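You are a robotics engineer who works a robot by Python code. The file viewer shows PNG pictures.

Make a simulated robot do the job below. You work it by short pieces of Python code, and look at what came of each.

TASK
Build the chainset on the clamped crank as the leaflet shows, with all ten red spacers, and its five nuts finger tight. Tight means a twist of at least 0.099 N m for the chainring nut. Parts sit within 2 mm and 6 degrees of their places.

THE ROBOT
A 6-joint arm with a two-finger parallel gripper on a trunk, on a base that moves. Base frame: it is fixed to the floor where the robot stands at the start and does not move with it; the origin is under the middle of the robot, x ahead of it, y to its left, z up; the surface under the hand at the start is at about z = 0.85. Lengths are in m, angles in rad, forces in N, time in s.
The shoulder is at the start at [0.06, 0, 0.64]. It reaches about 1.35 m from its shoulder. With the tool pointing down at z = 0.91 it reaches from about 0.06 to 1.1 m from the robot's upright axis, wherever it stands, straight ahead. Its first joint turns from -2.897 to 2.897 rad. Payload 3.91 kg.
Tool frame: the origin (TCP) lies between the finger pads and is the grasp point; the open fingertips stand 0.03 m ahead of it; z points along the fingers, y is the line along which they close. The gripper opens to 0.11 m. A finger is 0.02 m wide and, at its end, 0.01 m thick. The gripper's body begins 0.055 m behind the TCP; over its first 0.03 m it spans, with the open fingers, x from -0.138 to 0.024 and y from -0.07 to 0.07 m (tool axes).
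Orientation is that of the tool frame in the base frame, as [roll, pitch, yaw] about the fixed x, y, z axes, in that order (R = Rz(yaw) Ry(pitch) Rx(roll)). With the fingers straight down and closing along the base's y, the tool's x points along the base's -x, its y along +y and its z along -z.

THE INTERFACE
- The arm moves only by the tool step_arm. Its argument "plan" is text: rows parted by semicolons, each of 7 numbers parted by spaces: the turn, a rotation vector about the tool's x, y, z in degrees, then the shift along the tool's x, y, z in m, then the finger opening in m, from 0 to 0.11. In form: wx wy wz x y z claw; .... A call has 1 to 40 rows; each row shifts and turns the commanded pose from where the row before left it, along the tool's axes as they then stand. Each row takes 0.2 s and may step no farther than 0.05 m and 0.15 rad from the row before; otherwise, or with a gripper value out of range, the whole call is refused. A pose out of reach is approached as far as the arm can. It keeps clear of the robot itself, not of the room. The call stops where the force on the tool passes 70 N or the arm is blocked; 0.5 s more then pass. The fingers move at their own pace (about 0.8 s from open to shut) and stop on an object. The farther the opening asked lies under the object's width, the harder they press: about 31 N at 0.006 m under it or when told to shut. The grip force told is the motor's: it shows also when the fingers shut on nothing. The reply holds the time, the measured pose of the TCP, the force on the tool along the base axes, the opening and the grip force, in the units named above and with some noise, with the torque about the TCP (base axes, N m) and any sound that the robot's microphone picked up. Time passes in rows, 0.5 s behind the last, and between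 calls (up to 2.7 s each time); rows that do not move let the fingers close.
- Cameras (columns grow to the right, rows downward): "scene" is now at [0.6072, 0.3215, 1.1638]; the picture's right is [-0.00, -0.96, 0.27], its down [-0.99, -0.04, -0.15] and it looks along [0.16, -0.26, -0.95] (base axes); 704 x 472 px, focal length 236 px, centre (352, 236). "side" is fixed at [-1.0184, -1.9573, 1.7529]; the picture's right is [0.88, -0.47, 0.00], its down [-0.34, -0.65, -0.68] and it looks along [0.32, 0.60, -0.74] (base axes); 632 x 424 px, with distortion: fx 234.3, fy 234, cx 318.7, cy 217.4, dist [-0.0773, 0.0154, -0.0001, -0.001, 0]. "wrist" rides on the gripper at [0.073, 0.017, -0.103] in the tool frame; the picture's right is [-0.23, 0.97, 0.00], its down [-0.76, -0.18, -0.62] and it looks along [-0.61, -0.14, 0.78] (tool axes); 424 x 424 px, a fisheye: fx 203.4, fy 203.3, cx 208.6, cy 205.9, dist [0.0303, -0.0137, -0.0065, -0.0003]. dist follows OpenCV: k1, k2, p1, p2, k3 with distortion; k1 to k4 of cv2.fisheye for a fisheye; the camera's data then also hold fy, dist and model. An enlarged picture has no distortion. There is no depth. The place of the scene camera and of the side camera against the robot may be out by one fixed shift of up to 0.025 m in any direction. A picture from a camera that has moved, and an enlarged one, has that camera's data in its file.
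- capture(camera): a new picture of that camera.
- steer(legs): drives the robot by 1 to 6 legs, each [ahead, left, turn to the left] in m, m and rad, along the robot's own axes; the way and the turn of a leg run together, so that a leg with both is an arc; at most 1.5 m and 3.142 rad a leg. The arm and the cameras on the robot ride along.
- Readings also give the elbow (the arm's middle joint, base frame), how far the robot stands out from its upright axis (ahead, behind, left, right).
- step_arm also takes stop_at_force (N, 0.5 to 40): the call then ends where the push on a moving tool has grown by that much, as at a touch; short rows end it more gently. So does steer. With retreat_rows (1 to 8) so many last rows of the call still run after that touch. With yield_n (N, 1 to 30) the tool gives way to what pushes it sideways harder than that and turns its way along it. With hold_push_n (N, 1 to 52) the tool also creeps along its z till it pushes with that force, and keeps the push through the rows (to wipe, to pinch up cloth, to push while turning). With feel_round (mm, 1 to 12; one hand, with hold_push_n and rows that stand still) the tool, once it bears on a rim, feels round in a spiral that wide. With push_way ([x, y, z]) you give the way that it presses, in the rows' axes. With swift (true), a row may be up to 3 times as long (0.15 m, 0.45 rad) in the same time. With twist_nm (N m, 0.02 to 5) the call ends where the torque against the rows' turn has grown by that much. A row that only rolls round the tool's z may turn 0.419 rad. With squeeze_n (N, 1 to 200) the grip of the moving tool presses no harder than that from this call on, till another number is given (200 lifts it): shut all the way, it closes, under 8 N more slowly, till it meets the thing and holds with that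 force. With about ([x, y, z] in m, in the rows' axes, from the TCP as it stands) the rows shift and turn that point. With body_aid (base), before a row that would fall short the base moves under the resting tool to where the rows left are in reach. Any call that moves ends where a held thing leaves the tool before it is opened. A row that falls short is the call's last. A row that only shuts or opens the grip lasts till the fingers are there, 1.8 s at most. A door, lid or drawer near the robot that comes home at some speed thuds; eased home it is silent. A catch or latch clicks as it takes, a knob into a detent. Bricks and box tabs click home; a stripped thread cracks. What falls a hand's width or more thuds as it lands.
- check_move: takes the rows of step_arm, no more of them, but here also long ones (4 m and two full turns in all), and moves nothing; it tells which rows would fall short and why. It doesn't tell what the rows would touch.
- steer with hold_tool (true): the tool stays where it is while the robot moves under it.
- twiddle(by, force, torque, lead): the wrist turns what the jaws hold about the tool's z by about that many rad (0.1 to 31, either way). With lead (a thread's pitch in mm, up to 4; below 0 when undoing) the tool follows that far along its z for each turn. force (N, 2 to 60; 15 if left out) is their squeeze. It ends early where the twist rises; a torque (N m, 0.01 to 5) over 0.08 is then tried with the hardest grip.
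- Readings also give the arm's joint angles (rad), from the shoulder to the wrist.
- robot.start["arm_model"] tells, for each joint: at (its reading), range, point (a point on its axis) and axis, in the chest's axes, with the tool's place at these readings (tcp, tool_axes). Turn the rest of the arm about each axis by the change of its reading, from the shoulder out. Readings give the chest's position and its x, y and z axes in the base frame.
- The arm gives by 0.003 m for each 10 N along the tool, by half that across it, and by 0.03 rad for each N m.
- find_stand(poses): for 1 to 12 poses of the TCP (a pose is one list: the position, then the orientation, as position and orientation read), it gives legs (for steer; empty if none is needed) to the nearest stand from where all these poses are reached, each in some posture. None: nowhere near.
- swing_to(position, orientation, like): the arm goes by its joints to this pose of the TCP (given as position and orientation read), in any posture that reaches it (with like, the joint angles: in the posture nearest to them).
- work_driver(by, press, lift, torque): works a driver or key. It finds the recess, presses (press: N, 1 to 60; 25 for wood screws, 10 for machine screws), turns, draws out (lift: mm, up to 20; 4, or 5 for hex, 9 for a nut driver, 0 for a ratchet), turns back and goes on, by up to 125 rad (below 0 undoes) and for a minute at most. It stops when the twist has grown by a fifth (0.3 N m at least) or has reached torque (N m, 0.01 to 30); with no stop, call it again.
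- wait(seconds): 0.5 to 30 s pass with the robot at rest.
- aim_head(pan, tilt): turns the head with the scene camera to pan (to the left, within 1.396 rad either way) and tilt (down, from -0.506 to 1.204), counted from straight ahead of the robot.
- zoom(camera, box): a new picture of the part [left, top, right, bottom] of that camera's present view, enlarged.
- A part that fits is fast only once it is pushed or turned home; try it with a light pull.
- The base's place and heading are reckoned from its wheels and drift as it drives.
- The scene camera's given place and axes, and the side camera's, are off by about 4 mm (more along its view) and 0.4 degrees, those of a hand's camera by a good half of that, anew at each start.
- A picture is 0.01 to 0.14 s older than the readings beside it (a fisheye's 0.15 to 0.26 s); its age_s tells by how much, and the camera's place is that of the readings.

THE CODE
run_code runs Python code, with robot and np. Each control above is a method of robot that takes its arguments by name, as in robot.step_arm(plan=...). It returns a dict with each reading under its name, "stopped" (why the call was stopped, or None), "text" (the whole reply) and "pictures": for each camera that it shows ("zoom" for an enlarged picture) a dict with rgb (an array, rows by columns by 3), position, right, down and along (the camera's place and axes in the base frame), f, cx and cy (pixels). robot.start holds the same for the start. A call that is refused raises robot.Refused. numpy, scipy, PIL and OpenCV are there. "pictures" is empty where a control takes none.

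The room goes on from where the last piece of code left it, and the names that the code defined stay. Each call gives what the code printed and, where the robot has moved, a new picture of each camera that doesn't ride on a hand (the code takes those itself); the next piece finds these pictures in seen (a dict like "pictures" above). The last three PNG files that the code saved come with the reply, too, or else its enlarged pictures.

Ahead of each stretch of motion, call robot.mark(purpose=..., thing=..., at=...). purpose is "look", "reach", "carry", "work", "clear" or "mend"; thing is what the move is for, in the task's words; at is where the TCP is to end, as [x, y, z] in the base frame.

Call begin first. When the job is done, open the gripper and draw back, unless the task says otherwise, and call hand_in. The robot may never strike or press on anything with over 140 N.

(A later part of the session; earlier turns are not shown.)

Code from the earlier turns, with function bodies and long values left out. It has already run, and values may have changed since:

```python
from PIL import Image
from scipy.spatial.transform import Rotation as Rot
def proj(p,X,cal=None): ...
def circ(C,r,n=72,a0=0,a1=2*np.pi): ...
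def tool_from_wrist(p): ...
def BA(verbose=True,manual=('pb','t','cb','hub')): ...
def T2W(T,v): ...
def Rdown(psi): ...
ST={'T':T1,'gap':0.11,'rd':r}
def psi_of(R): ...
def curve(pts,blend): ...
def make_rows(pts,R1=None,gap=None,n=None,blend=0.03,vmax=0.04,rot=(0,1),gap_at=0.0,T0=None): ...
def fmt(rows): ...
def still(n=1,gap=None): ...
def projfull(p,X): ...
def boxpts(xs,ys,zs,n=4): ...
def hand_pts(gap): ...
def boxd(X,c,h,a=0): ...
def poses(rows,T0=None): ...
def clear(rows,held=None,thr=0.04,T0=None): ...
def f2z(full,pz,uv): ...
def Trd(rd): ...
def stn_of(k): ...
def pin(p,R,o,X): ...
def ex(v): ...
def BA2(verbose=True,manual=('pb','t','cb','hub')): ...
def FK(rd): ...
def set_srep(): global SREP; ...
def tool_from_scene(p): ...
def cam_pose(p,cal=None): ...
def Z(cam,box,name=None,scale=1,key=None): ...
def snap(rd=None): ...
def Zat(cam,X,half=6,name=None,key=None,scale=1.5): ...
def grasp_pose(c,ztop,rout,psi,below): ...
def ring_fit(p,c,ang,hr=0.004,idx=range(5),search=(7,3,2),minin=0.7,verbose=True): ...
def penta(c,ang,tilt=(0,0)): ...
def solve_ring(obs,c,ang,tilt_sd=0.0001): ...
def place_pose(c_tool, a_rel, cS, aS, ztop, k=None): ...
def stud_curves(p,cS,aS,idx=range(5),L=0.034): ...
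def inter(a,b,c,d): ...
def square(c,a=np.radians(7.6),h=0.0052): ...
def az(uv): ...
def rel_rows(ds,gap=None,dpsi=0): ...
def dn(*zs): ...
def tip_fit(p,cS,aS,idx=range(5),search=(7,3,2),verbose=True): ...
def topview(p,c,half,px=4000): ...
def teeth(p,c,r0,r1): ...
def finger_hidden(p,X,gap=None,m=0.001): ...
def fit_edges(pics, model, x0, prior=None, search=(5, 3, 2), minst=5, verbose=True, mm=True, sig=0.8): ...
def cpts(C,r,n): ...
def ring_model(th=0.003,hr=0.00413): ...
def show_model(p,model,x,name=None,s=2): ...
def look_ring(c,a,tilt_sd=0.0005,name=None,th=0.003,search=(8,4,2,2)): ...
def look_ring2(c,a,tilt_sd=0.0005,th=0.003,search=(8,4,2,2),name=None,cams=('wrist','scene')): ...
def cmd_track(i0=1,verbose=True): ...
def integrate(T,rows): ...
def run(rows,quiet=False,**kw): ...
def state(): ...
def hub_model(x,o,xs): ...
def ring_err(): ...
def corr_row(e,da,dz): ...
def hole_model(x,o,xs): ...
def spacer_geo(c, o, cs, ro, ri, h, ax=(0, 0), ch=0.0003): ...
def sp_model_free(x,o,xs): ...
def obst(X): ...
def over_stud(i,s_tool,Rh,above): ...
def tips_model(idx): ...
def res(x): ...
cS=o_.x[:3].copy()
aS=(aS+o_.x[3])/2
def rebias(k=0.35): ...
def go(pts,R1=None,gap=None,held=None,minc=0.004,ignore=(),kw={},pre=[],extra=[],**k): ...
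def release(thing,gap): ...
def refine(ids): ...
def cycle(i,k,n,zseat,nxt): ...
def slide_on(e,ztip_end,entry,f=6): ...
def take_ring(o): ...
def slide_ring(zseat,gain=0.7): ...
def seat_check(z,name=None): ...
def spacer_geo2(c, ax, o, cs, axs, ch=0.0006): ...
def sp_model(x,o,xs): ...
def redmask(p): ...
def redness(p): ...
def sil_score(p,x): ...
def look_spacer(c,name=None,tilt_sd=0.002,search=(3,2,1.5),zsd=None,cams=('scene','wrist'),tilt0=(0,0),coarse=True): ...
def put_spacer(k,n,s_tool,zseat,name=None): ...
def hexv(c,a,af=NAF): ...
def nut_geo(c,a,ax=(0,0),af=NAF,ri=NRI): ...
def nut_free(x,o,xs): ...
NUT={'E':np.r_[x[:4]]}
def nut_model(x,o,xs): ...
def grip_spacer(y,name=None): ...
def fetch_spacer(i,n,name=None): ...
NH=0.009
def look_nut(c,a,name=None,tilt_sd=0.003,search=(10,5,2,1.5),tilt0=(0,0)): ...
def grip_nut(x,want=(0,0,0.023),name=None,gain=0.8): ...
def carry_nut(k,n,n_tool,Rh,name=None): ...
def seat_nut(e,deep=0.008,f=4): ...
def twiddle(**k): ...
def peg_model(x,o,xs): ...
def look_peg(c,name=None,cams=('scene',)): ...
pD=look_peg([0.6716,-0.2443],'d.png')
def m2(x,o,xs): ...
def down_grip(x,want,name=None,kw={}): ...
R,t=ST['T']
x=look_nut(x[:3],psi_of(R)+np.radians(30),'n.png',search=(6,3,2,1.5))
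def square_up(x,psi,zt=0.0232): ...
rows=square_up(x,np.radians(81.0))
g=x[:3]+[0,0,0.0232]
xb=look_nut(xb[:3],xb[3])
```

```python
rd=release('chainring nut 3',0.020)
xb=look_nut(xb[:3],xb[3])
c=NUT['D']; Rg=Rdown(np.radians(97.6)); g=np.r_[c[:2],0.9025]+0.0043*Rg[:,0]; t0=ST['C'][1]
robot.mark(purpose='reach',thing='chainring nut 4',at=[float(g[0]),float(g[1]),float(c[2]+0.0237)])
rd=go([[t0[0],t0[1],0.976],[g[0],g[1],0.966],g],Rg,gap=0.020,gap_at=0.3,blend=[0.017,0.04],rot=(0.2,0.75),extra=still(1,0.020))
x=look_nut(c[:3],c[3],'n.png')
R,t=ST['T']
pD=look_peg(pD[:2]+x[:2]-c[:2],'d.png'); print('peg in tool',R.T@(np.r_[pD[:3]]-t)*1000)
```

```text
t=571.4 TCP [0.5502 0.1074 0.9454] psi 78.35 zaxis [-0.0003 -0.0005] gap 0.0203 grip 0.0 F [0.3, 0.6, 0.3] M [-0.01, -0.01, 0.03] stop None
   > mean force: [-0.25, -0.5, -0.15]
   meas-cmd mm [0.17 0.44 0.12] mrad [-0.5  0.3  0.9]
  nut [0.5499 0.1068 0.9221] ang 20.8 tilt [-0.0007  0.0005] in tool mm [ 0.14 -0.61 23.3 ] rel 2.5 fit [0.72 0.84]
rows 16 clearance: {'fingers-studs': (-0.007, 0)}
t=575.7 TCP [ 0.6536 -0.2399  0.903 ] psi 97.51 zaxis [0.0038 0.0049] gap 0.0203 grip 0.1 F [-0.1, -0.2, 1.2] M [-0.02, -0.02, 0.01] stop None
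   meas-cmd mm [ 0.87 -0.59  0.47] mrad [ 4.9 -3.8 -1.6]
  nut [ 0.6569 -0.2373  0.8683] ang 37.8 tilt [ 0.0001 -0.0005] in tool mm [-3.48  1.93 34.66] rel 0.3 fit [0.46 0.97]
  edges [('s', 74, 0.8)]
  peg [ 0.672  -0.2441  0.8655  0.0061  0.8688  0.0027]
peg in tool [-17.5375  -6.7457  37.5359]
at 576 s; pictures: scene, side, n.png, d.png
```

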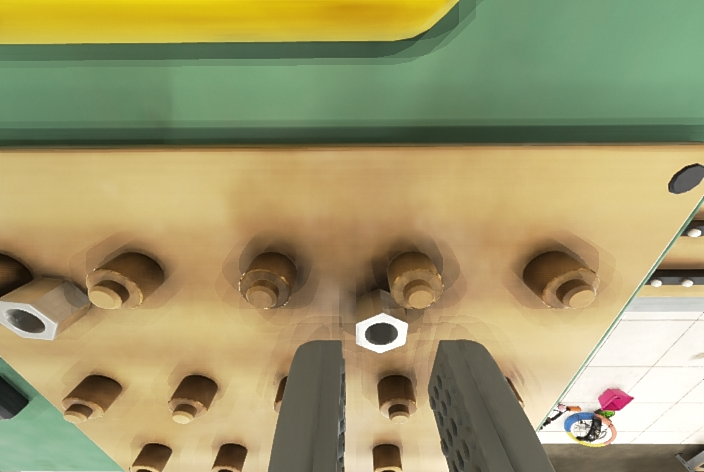

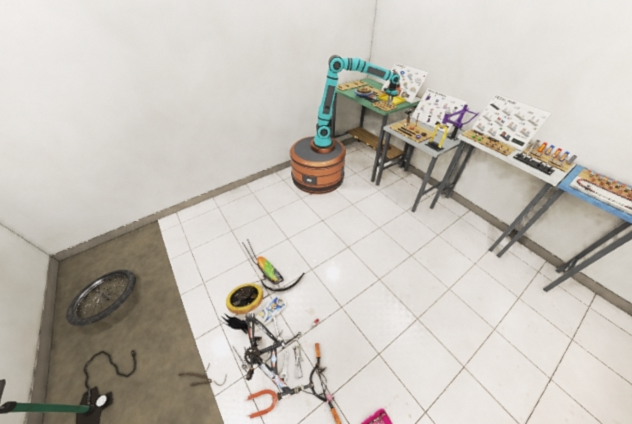

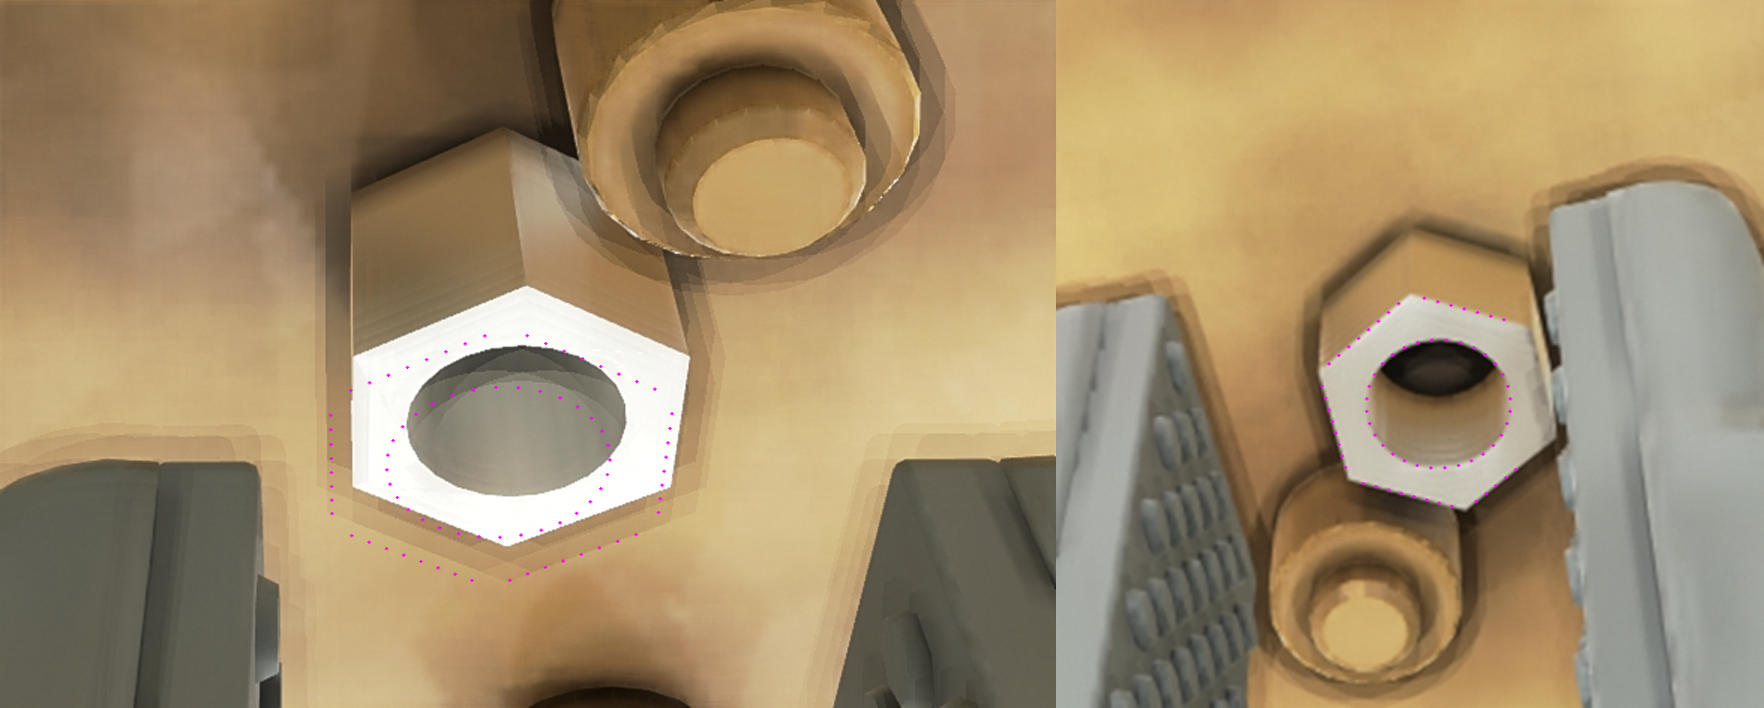

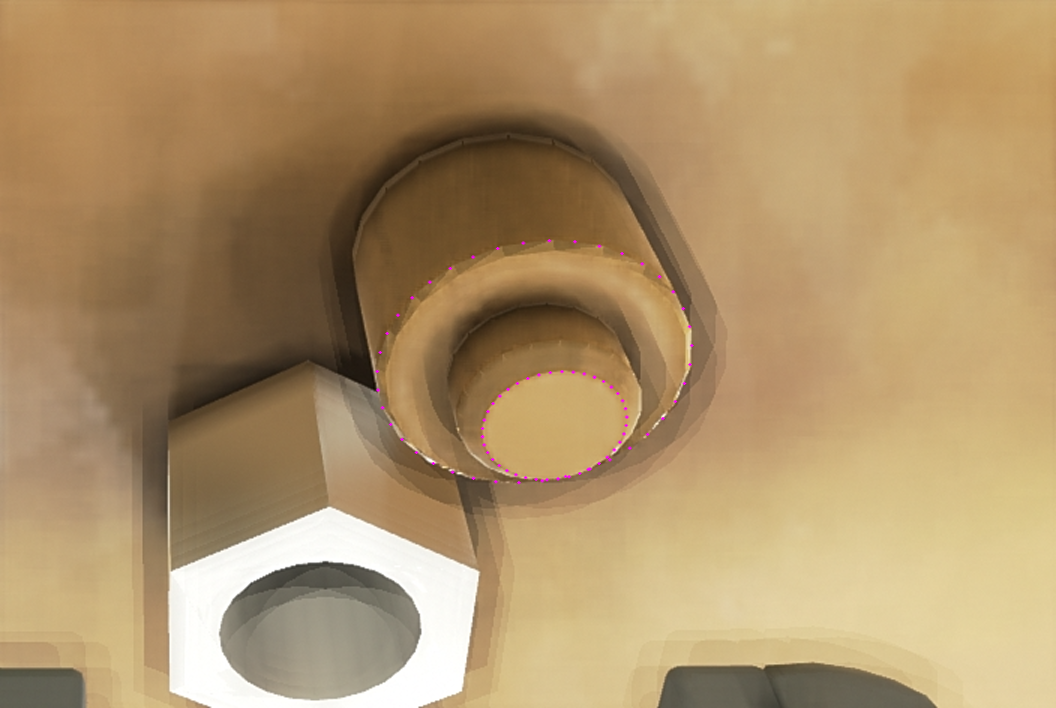

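```python
snap(); R,t=ST['T']
x=look_nut([0.6574,-0.2381,0.8666],c[3],'n.png',search=(5,3,2,1.5))
pD=look_peg(pD[:2],None,('scene','wrist')); print('peg in tool',R.T@(np.r_[pD[:3]]-t)*1000)
print(proj(ST['s'],np.array([NUT['A'][:3],[0.6571,-0.1366,0.865]])),projfull(ST['w'],np.array([NUT['A'][:3],[0.6571,-0.1366,0.865]])))
Image.fromarray(ST['w']['rgb']).resize((848,848)).save('w.png')
```

```text
nut [ 0.6575 -0.2381  0.8669] ang 37.8 tilt [-0.0006  0.0001] in tool mm [-3.99  1.09 36.15] rel 0.2 fit [1.   0.37]
  edges [('s', 74, 0.85), ('w', 33, 0.3)]
  peg [ 0.672  -0.2441  0.8655  0.0061  0.8688  0.0027]
peg in tool [-17.5708  -6.7534  37.5312]
[[ 24.7404 322.0839]
 [-34.3575 291.0328]] [[316.5996 155.9175]
 [325.4032 163.0358]]
at 576 s; pictures: n.png, w.png
```

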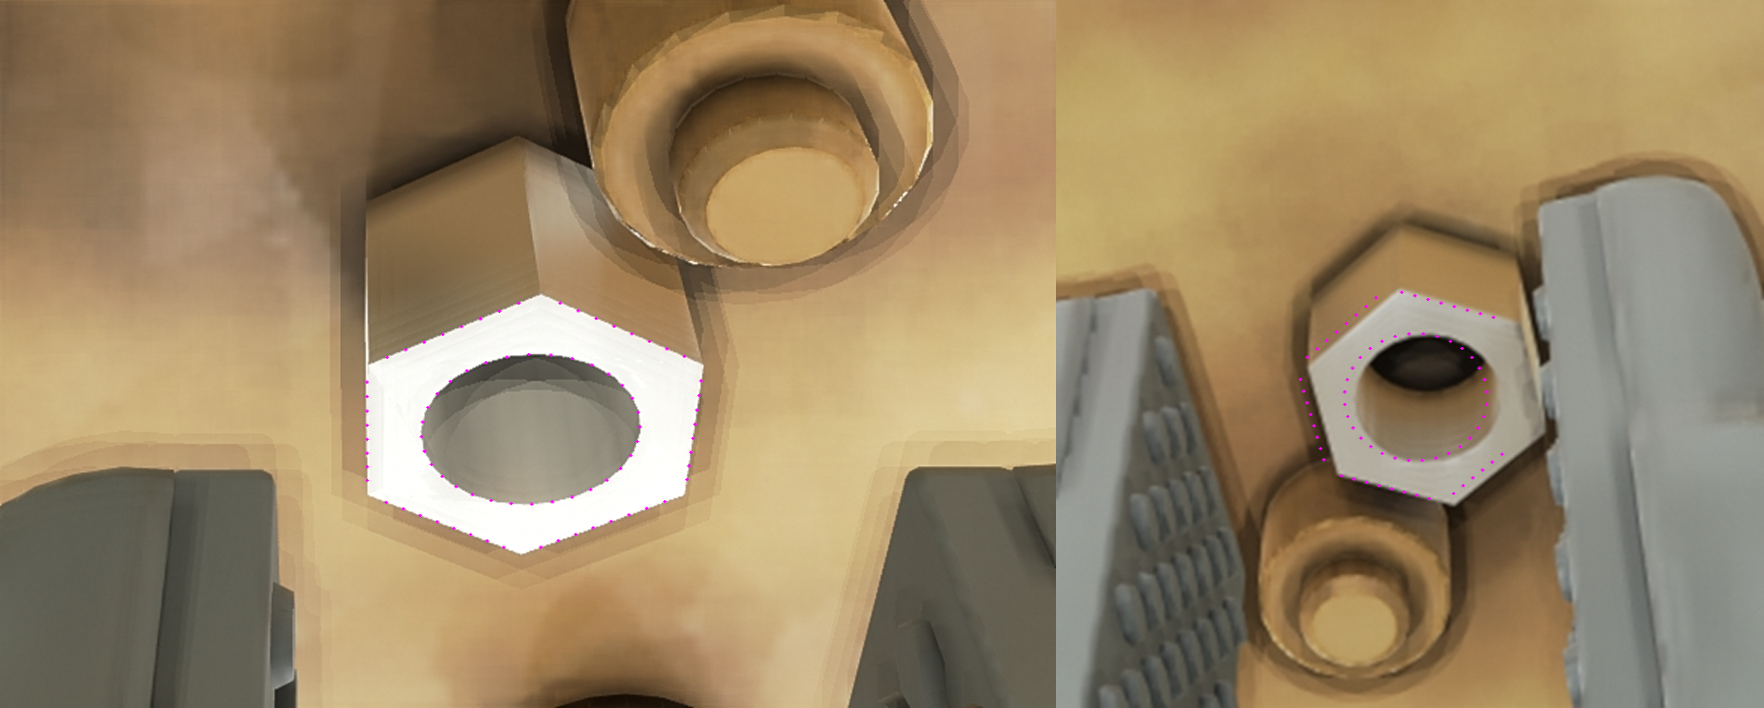

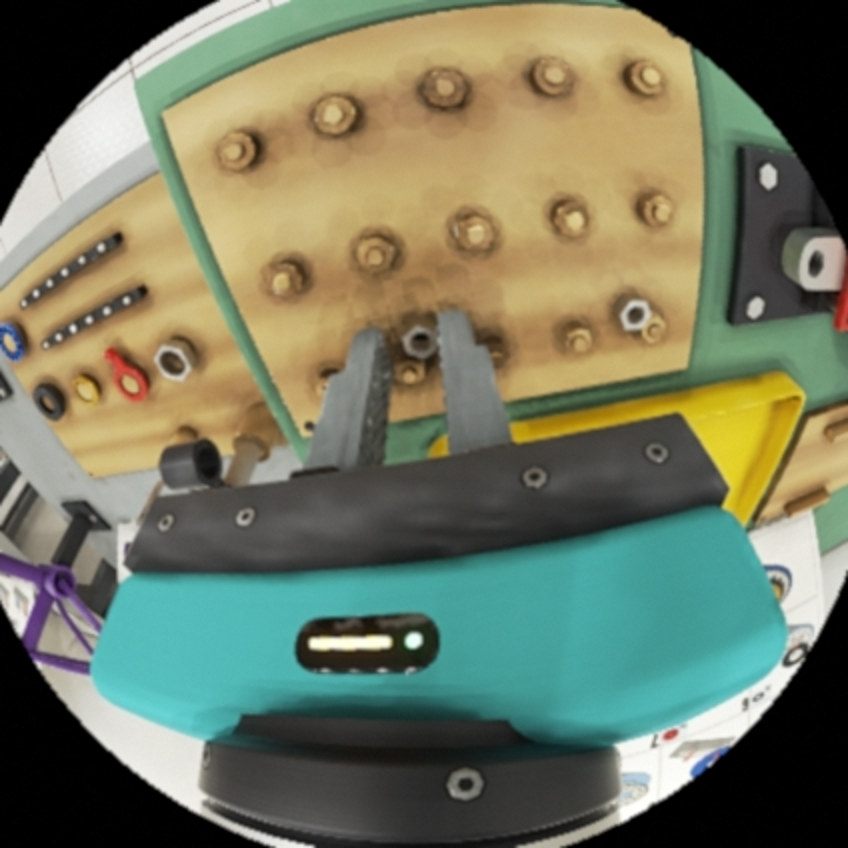

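```python
n_tool,x=down_grip(x,(-0.0044,0,0.0236),'n.png',kw=dict(stop_at_force=6))
R,t=ST['T']; print('peg in tool',R.T@(np.r_[pD[:3]]-t)*1000)
```

```text
t=577.4 TCP [ 0.6529 -0.2383  0.8906] psi 97.51 zaxis [0.0031 0.006 ] gap 0.0123 grip 31.1 F [-1.0, -0.1, 1.4] M [0.0, -0.02, -0.04] stop None
   > mean force: [0.32, -0.06, 0.31]
   meas-cmd mm [0.23 0.5  0.49] mrad [ 4.3 -1.8 -1.1]
  nut [ 0.657  -0.2376  0.8665] ang 37.2 tilt [-0.0004  0.0036] in tool mm [-4.08  0.01 24.15] rel -0.4 fit [1.   0.86]
peg in tool [-18.1301  -8.4279  25.1316]
at 577 s; pictures: scene, side, n.png
```

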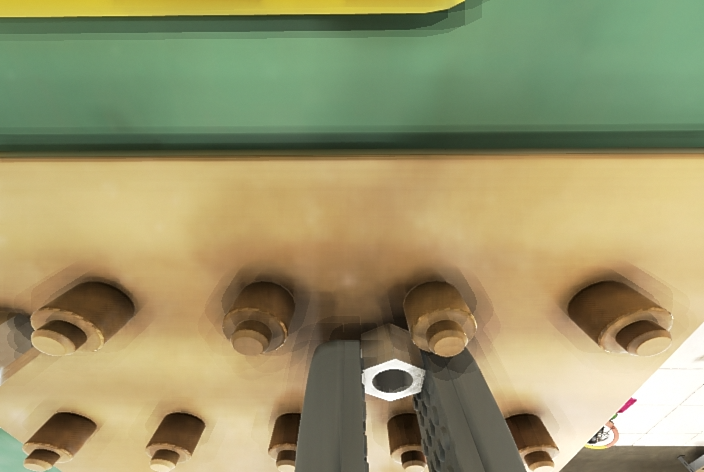

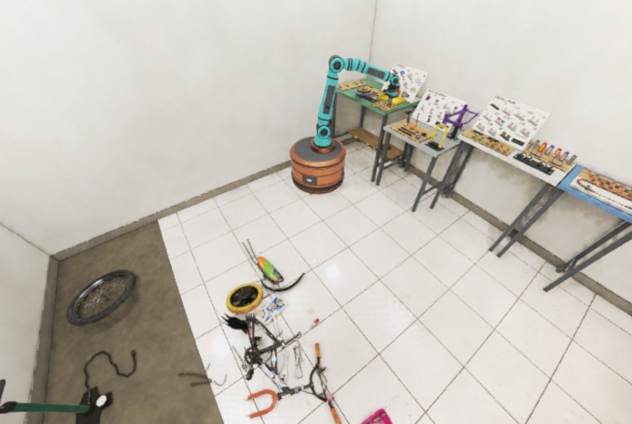

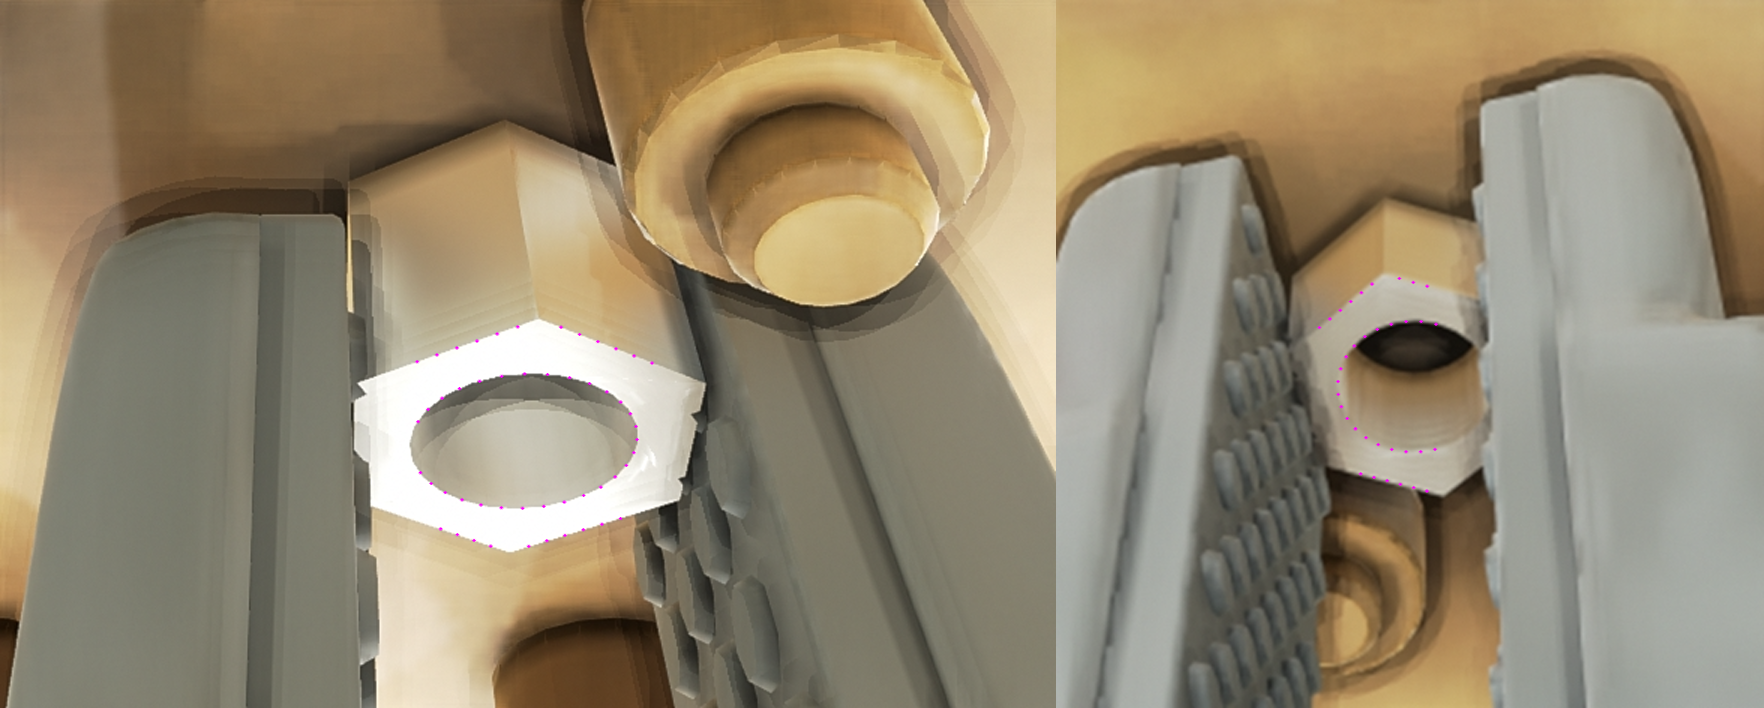

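```python
cA=NUT['A']; pA=np.array([0.6571,-0.1366])
pw=Zat('wrist',np.vstack([circ(np.r_[cA[:2],0.867],0.012,8),circ(np.r_[pA,0.865],0.010,8)]),5)
xA=fit_edges([pw],nut_model,np.r_[cA[:2],0.8665,cA[3],0,0],lambda x:np.r_[(x[2]-0.8665)/0.00005,x[4:]/0.001],(8,4,2))
x0=np.r_[pA,0.8655,0.0061,0.8688,0.0027]
xP=fit_edges([pw],peg_model,x0,lambda x:(x[2:]-x0[2:])/0.00003,(8,4,2))
d=xP[:2]-xA[:2]; print(xA,np.degrees(xA[3])%60,xP,np.linalg.norm(d),np.degrees(np.arctan2(d[1],d[0])))
Image.fromarray(np.hstack([show_model(pw,nut_model,xA,s=1.67),show_model(pw,peg_model,xP,s=1.67)])).save('d.png')
n_tool,x,e=carry_nut(4,4,n_tool,Rdown(np.radians(97.6)),'n.png')
```

```text
edges [('w', 80, 0.54)]
  edges [('w', 69, 0.67)]
[ 0.6502 -0.148   0.8665  1.0035  0.0002 -0.0001] 57.49734318909923 [ 0.6577 -0.1368  0.8655  0.0061  0.8688  0.0027] 0.013435330566322292 56.01219802453889
rows 14 clearance: {'fingers-table': (0.005, 0), 'fingers-studs': (0.007, 13)}
t=581.5 TCP [0.618  0.0688 0.961 ] psi 97.53 zaxis [0.0025 0.    ] gap 0.0123 grip 31.0 F [0.0, -0.4, -0.2] M [-0.04, 0.0, -0.03] stop None
   meas-cmd mm [ 0.34  1.18 -0.08] mrad [ 0.1 -2.5 -1.3]
  nut [0.6221 0.0694 0.9369] ang 37.3 tilt [-0.0063  0.0033] in tool mm [-4.13 -0.01 24.14] rel -0.2 fit [0.92 0.94]
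  offset mm [-0.45 -1.17 -3.41]
at 582 s; pictures: scene, side, d.png, n.png
```

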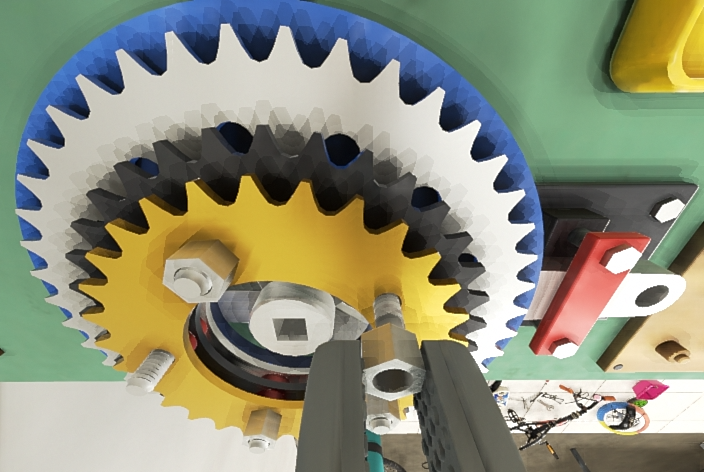

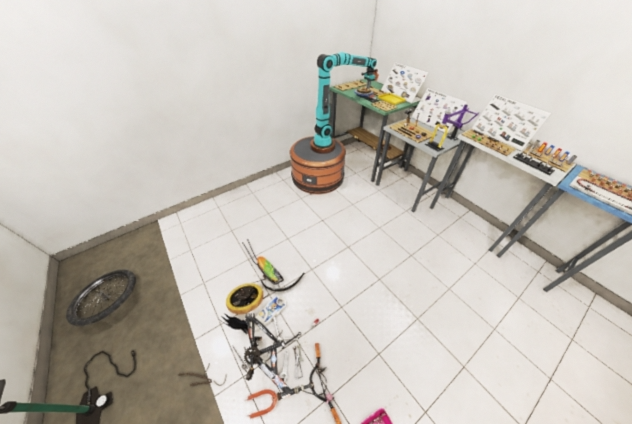

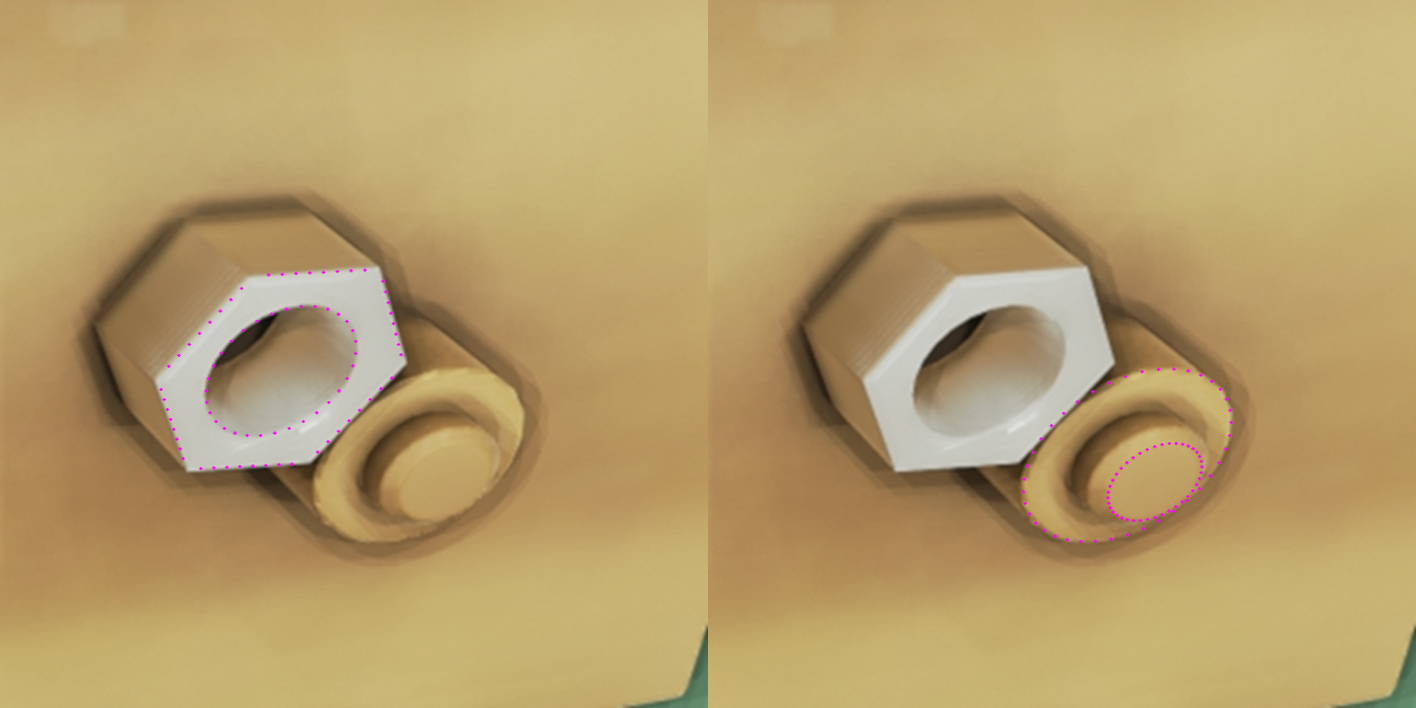

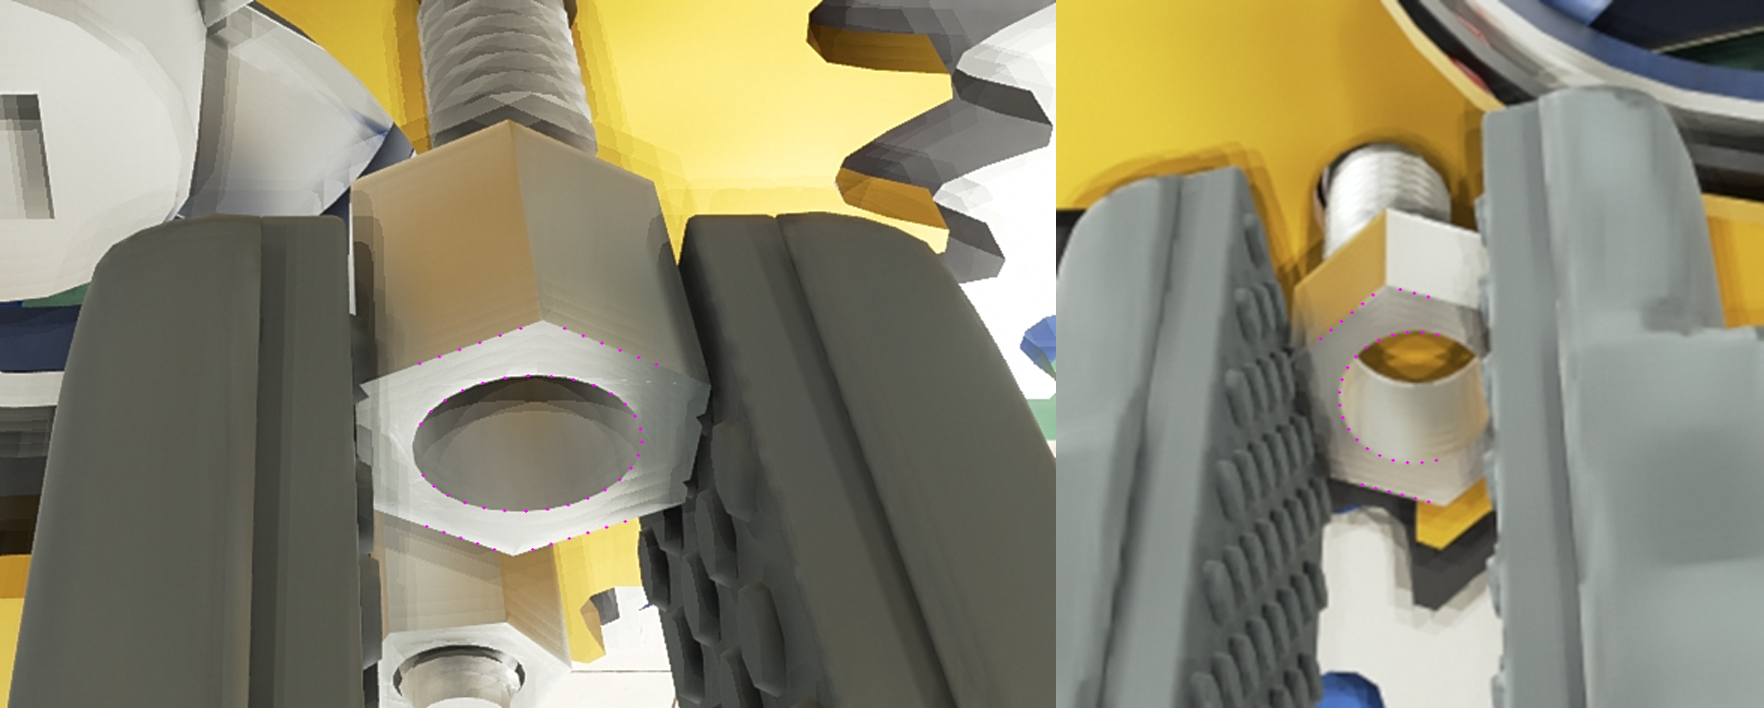

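```python
NUT['A']=xA[:4].copy(); pA=xP[:2].copy()
rd=seat_nut(e*np.array([0.7,0.7,1]))
R,t=ST['T']; x=look_nut(t+R@n_tool,psi_of(R),'n.png',tilt_sd=0.03,search=(4,2,1.5))
print('bottom',x[2]-NH,'off',(penta(cS,aS)[4]-x[:3])[:2]*1000); print(rd['joint angles'])
```

```text
t=584.0 TCP [0.6176 0.0673 0.9517] psi 97.52 zaxis [0.003  0.0001] gap 0.0123 grip 31.2 F [-0.4, 0.1, 1.2] M [0.02, 0.0, -0.03] stop stopped in row 10: the force on the tool changed by as much as was asked; the commanded pose now lies on the row's line, as far along as the tool got
   > stopped in row 10: the force on the tool changed by as much as was asked; the commanded pose now lies on the row's line, as far along as the tool got
   meas-cmd mm [0. 0. 0.] mrad [0. 0. 0.]
  nut [0.6219 0.0679 0.9272] ang 37.3 tilt [-0.0023  0.0018] in tool mm [-4.34 -0.03 24.44] rel -0.3 fit [0.94 0.94]
bottom 0.918228557359115 off [-0.2839  0.3146]
[-0.12, -0.056, 0.0, 1.848, -0.002, 1.342, -0.01]
at 584 s; pictures: scene, side, n.png
```

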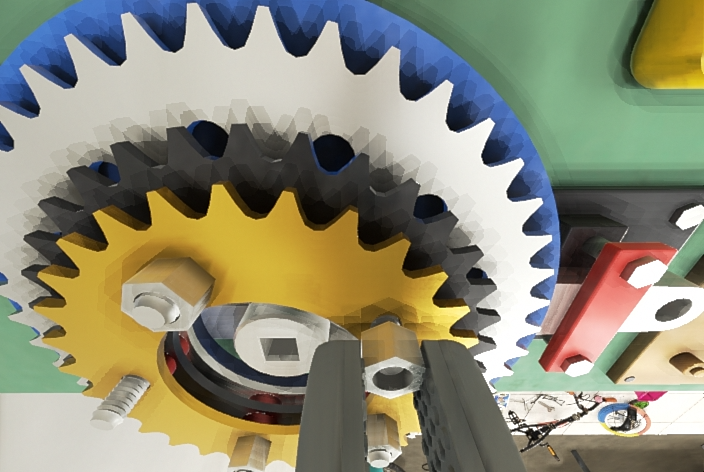

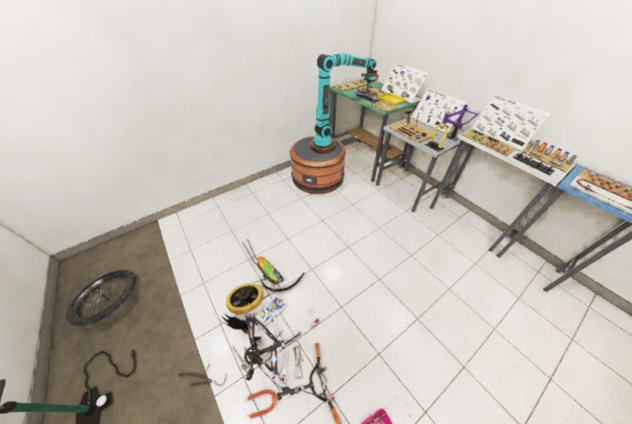

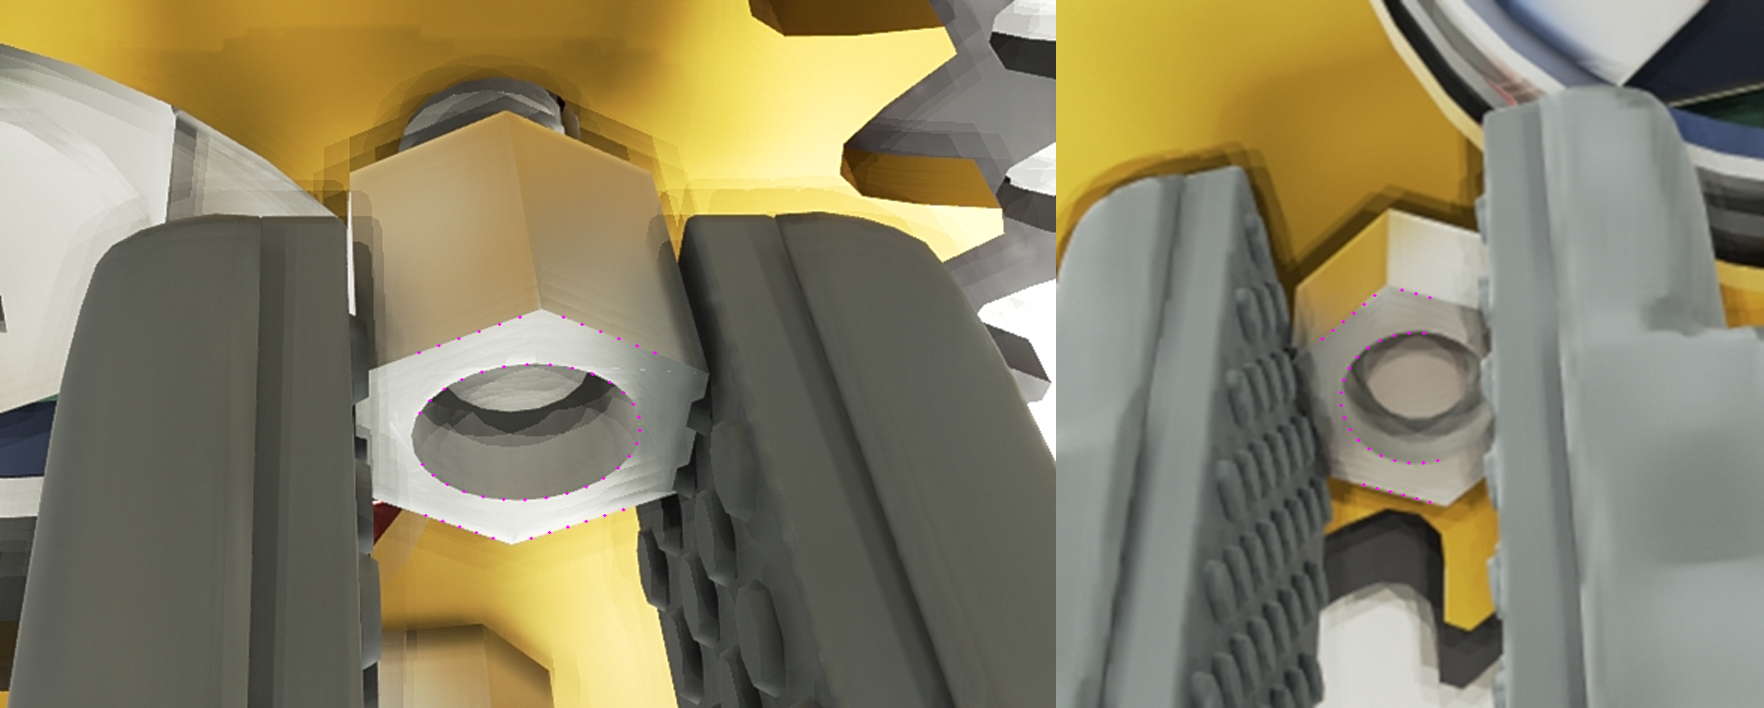

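```python
def profile(total,vmax):
    N=2
    while True:
        w=np.minimum(1,np.minimum(np.arange(N)+0.8,np.arange(N)[::-1]+0.8)/2.6)
        s=w/w.sum()*abs(total)
        if s.max()<=vmax: return np.sign(total)*s
        N+=1
def about_rows(deg,p,gap,vmax=8.3,extra_z=0.0):
    rows=[]
    for i,a in enumerate(profile(deg,vmax)):
        Rz=Rot.from_rotvec([0,0,np.radians(a)]).as_matrix(); q=np.r_[p[:2],0]
        rows.append(np.r_[0,0,a,q-Rz@q+[0,0,0.00125*a/360+(extra_z if i==0 else 0)],gap])
    return rows
R,t=ST['T']; n_tool=R.T@(x[:3]-t); ang0=np.degrees(x[3]); TURN=0
robot.mark(purpose='work',thing='chainring nut 4 finger tight',at=[float(x[0]),float(x[1]),0.9455])
rows=about_rows(147,n_tool,0.0,extra_z=0.0002); clear(rows,thr=0.1,T0=ST['C']); print(robot.check_move(plan=fmt(rows))['text'])
rd=run(rows,twist_nm=0.15); print(rd['joint angles'])
R,t=ST['T']; x=look_nut(t+R@n_tool,psi_of(R),'n.png',search=(5,3,2,1.5)); print('top %.5f'%x[2])
```

```text
rows 20 clearance: {'fingers-table': (0.064, 19), 'fingers-studs': (-0.003, 19), 'fingers-tray': (0.076, 14), 'fingers-disc': (0.022, 19), 'fingers-clamp': (0.066, 19), 'body-studs': (0.072, 19), 'body-disc': (0.097, 19), 'wcam-studs': (0.097, 19), 'head-leaflet': (0.094, 2), 'head-studs': (0.057, 19), 'head-tray': (0.099, 11), 'head-disc': (0.082, 19), 'head-clamp': (0.089, 18)}
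every row is in reach
t=588.5 TCP [0.6241 0.0706 0.9512] psi -49.17 zaxis [ 0.0023 -0.0008] gap 0.0123 grip 30.9 F [-0.6, 1.0, -3.2] M [0.04, -0.03, -0.01] stop None
   meas-cmd mm [-1.1  -0.04  0.23] mrad [-1.   0.7  5.4]
[-0.126, -0.042, 0.0, 1.834, -0.002, 1.346, 2.553]
  nut [0.621  0.0678 0.9268] ang 10.8 tilt [ 0.0003 -0.    ] in tool mm [-4.32  0.03 24.4 ] rel 0.0 fit [0.82 0.91]
top 0.92677
at 588 s; pictures: scene, side, n.png
```

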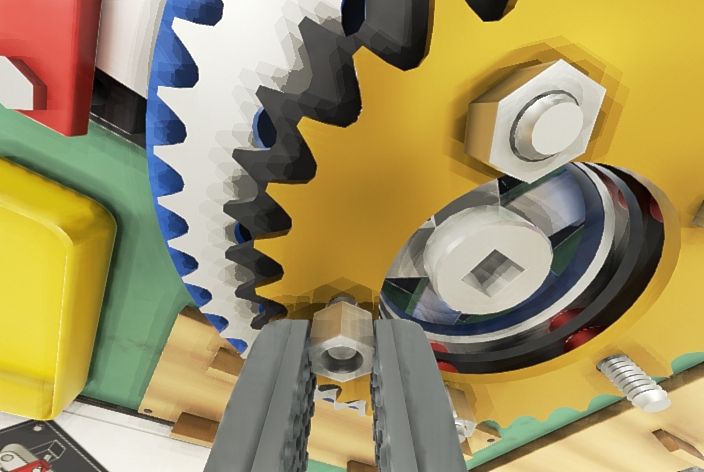

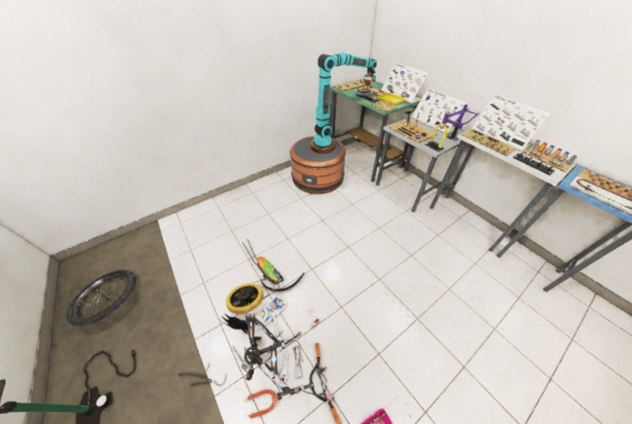

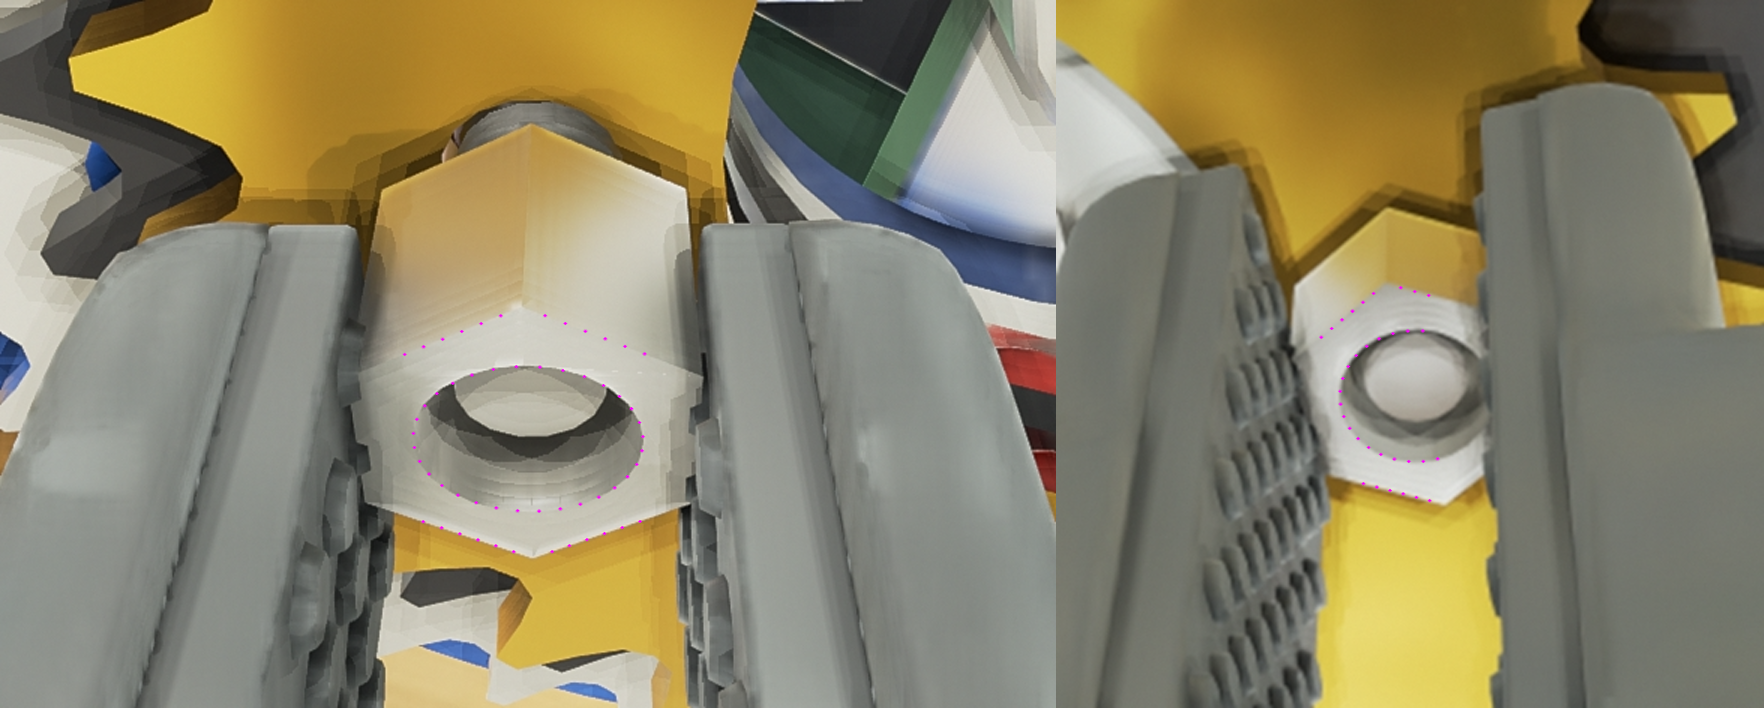

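```python
TURN=147
def stroke_rows(back,fwd,shift=(0,0,0),grip=0.010,opn=0.020,spread=True):
    rows=[np.r_[0,0,0,0,0,0,opn]]
    for i,a in enumerate(profile(-back,23.5)): rows.append(np.r_[0,0,a,(np.array(shift,float) if i==0 else np.zeros(3)),opn])
    rows+=[np.r_[0,0,0,0,0,0,opn],np.r_[0,0,0,0,0,0,grip]]
    pf=profile(fwd,23.5); dz=0.00125*fwd/360
    for i,a in enumerate(pf):
        z=0.00125*a/360 if spread else (dz/2 if i in(0,len(pf)-1) else 0)
        rows.append(np.r_[0,0,a,0,0,z,grip])
    return rows
R,t=ST['T']; n_tool=R.T@(x[:3]-t)
rows=stroke_rows(300,300,(n_tool[0],n_tool[1],n_tool[2]-0.0236))
print(np.round([r[2] for r in rows],1)); clear(rows,thr=0.1,T0=ST['C']); print(robot.check_move(plan=fmt(rows))['text'])
```

```text
[  0.   -7.1 -16.  -23.1 -23.1 -23.1 -23.1 -23.1 -23.1 -23.1 -23.1 -23.1 -23.1 -23.1 -16.   -7.1   0.    0.    7.1  16.   23.1  23.1  23.1  23.1  23.1  23.1
  23.1  23.1  23.1  23.1  23.1  16.    7.1]
rows 33 clearance: {'fingers-table': (0.062, 32), 'fingers-studs': (-0.005, 32), 'fingers-tray': (0.066, 3), 'fingers-disc': (0.021, 32), 'fingers-clamp': (0.056, 15), 'body-studs': (0.07, 32), 'body-disc': (0.095, 32), 'wcam-studs': (0.095, 32), 'head-leaflet': (0.09, 24), 'head-studs': (0.055, 32), 'head-tray': (0.098, 28), 'head-disc': (0.08, 32), 'head-clamp': (0.087, 32)}
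every row is in reach
at 588 s; pictures: scene, side
```

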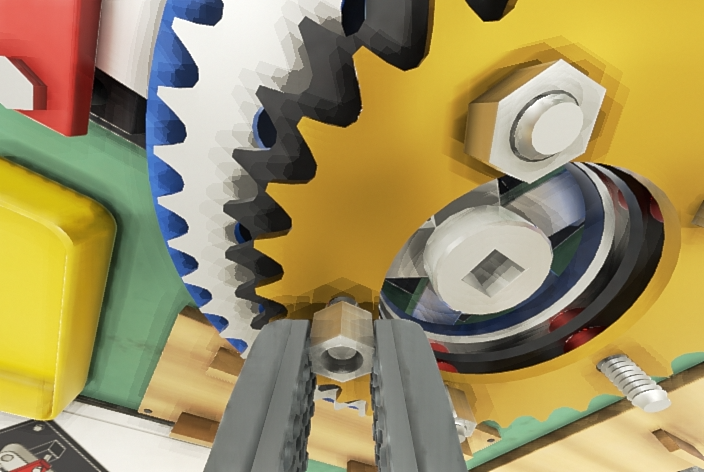

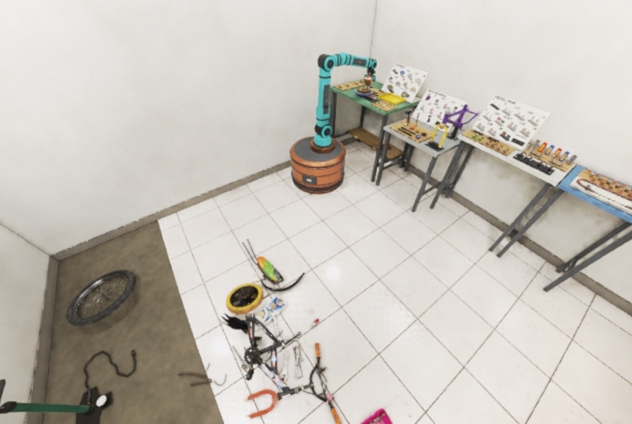

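```python
rd=run(rows[:16]); print(rd['joint angles'])
R,t=ST['T']; x=look_nut(x[:3],x[3],'n.png',search=(8,4,2,1.5)); print('top %.5f'%x[2])
```

```text
t=592.7 TCP [0.6214 0.0677 0.9512] psi -109.41 zaxis [ 0.0016 -0.0023] gap 0.0204 grip 0.0 F [0.1, 0.8, 0.5] M [0.04, 0.04, 0.02] stop None
   meas-cmd mm [-0.54 -0.13  1.09] mrad [-2.4  1.5  1.1]
[-0.12, -0.047, 0.0, 1.84, -0.002, 1.346, -2.683]
  nut [0.6208 0.0686 0.9268] ang 10.8 tilt [0.0001 0.0001] in tool mm [-0.94 -0.71 24.42] rel 0.2 fit [0.9 0.7]
top 0.92680
at 593 s; pictures: scene, side, n.png
```

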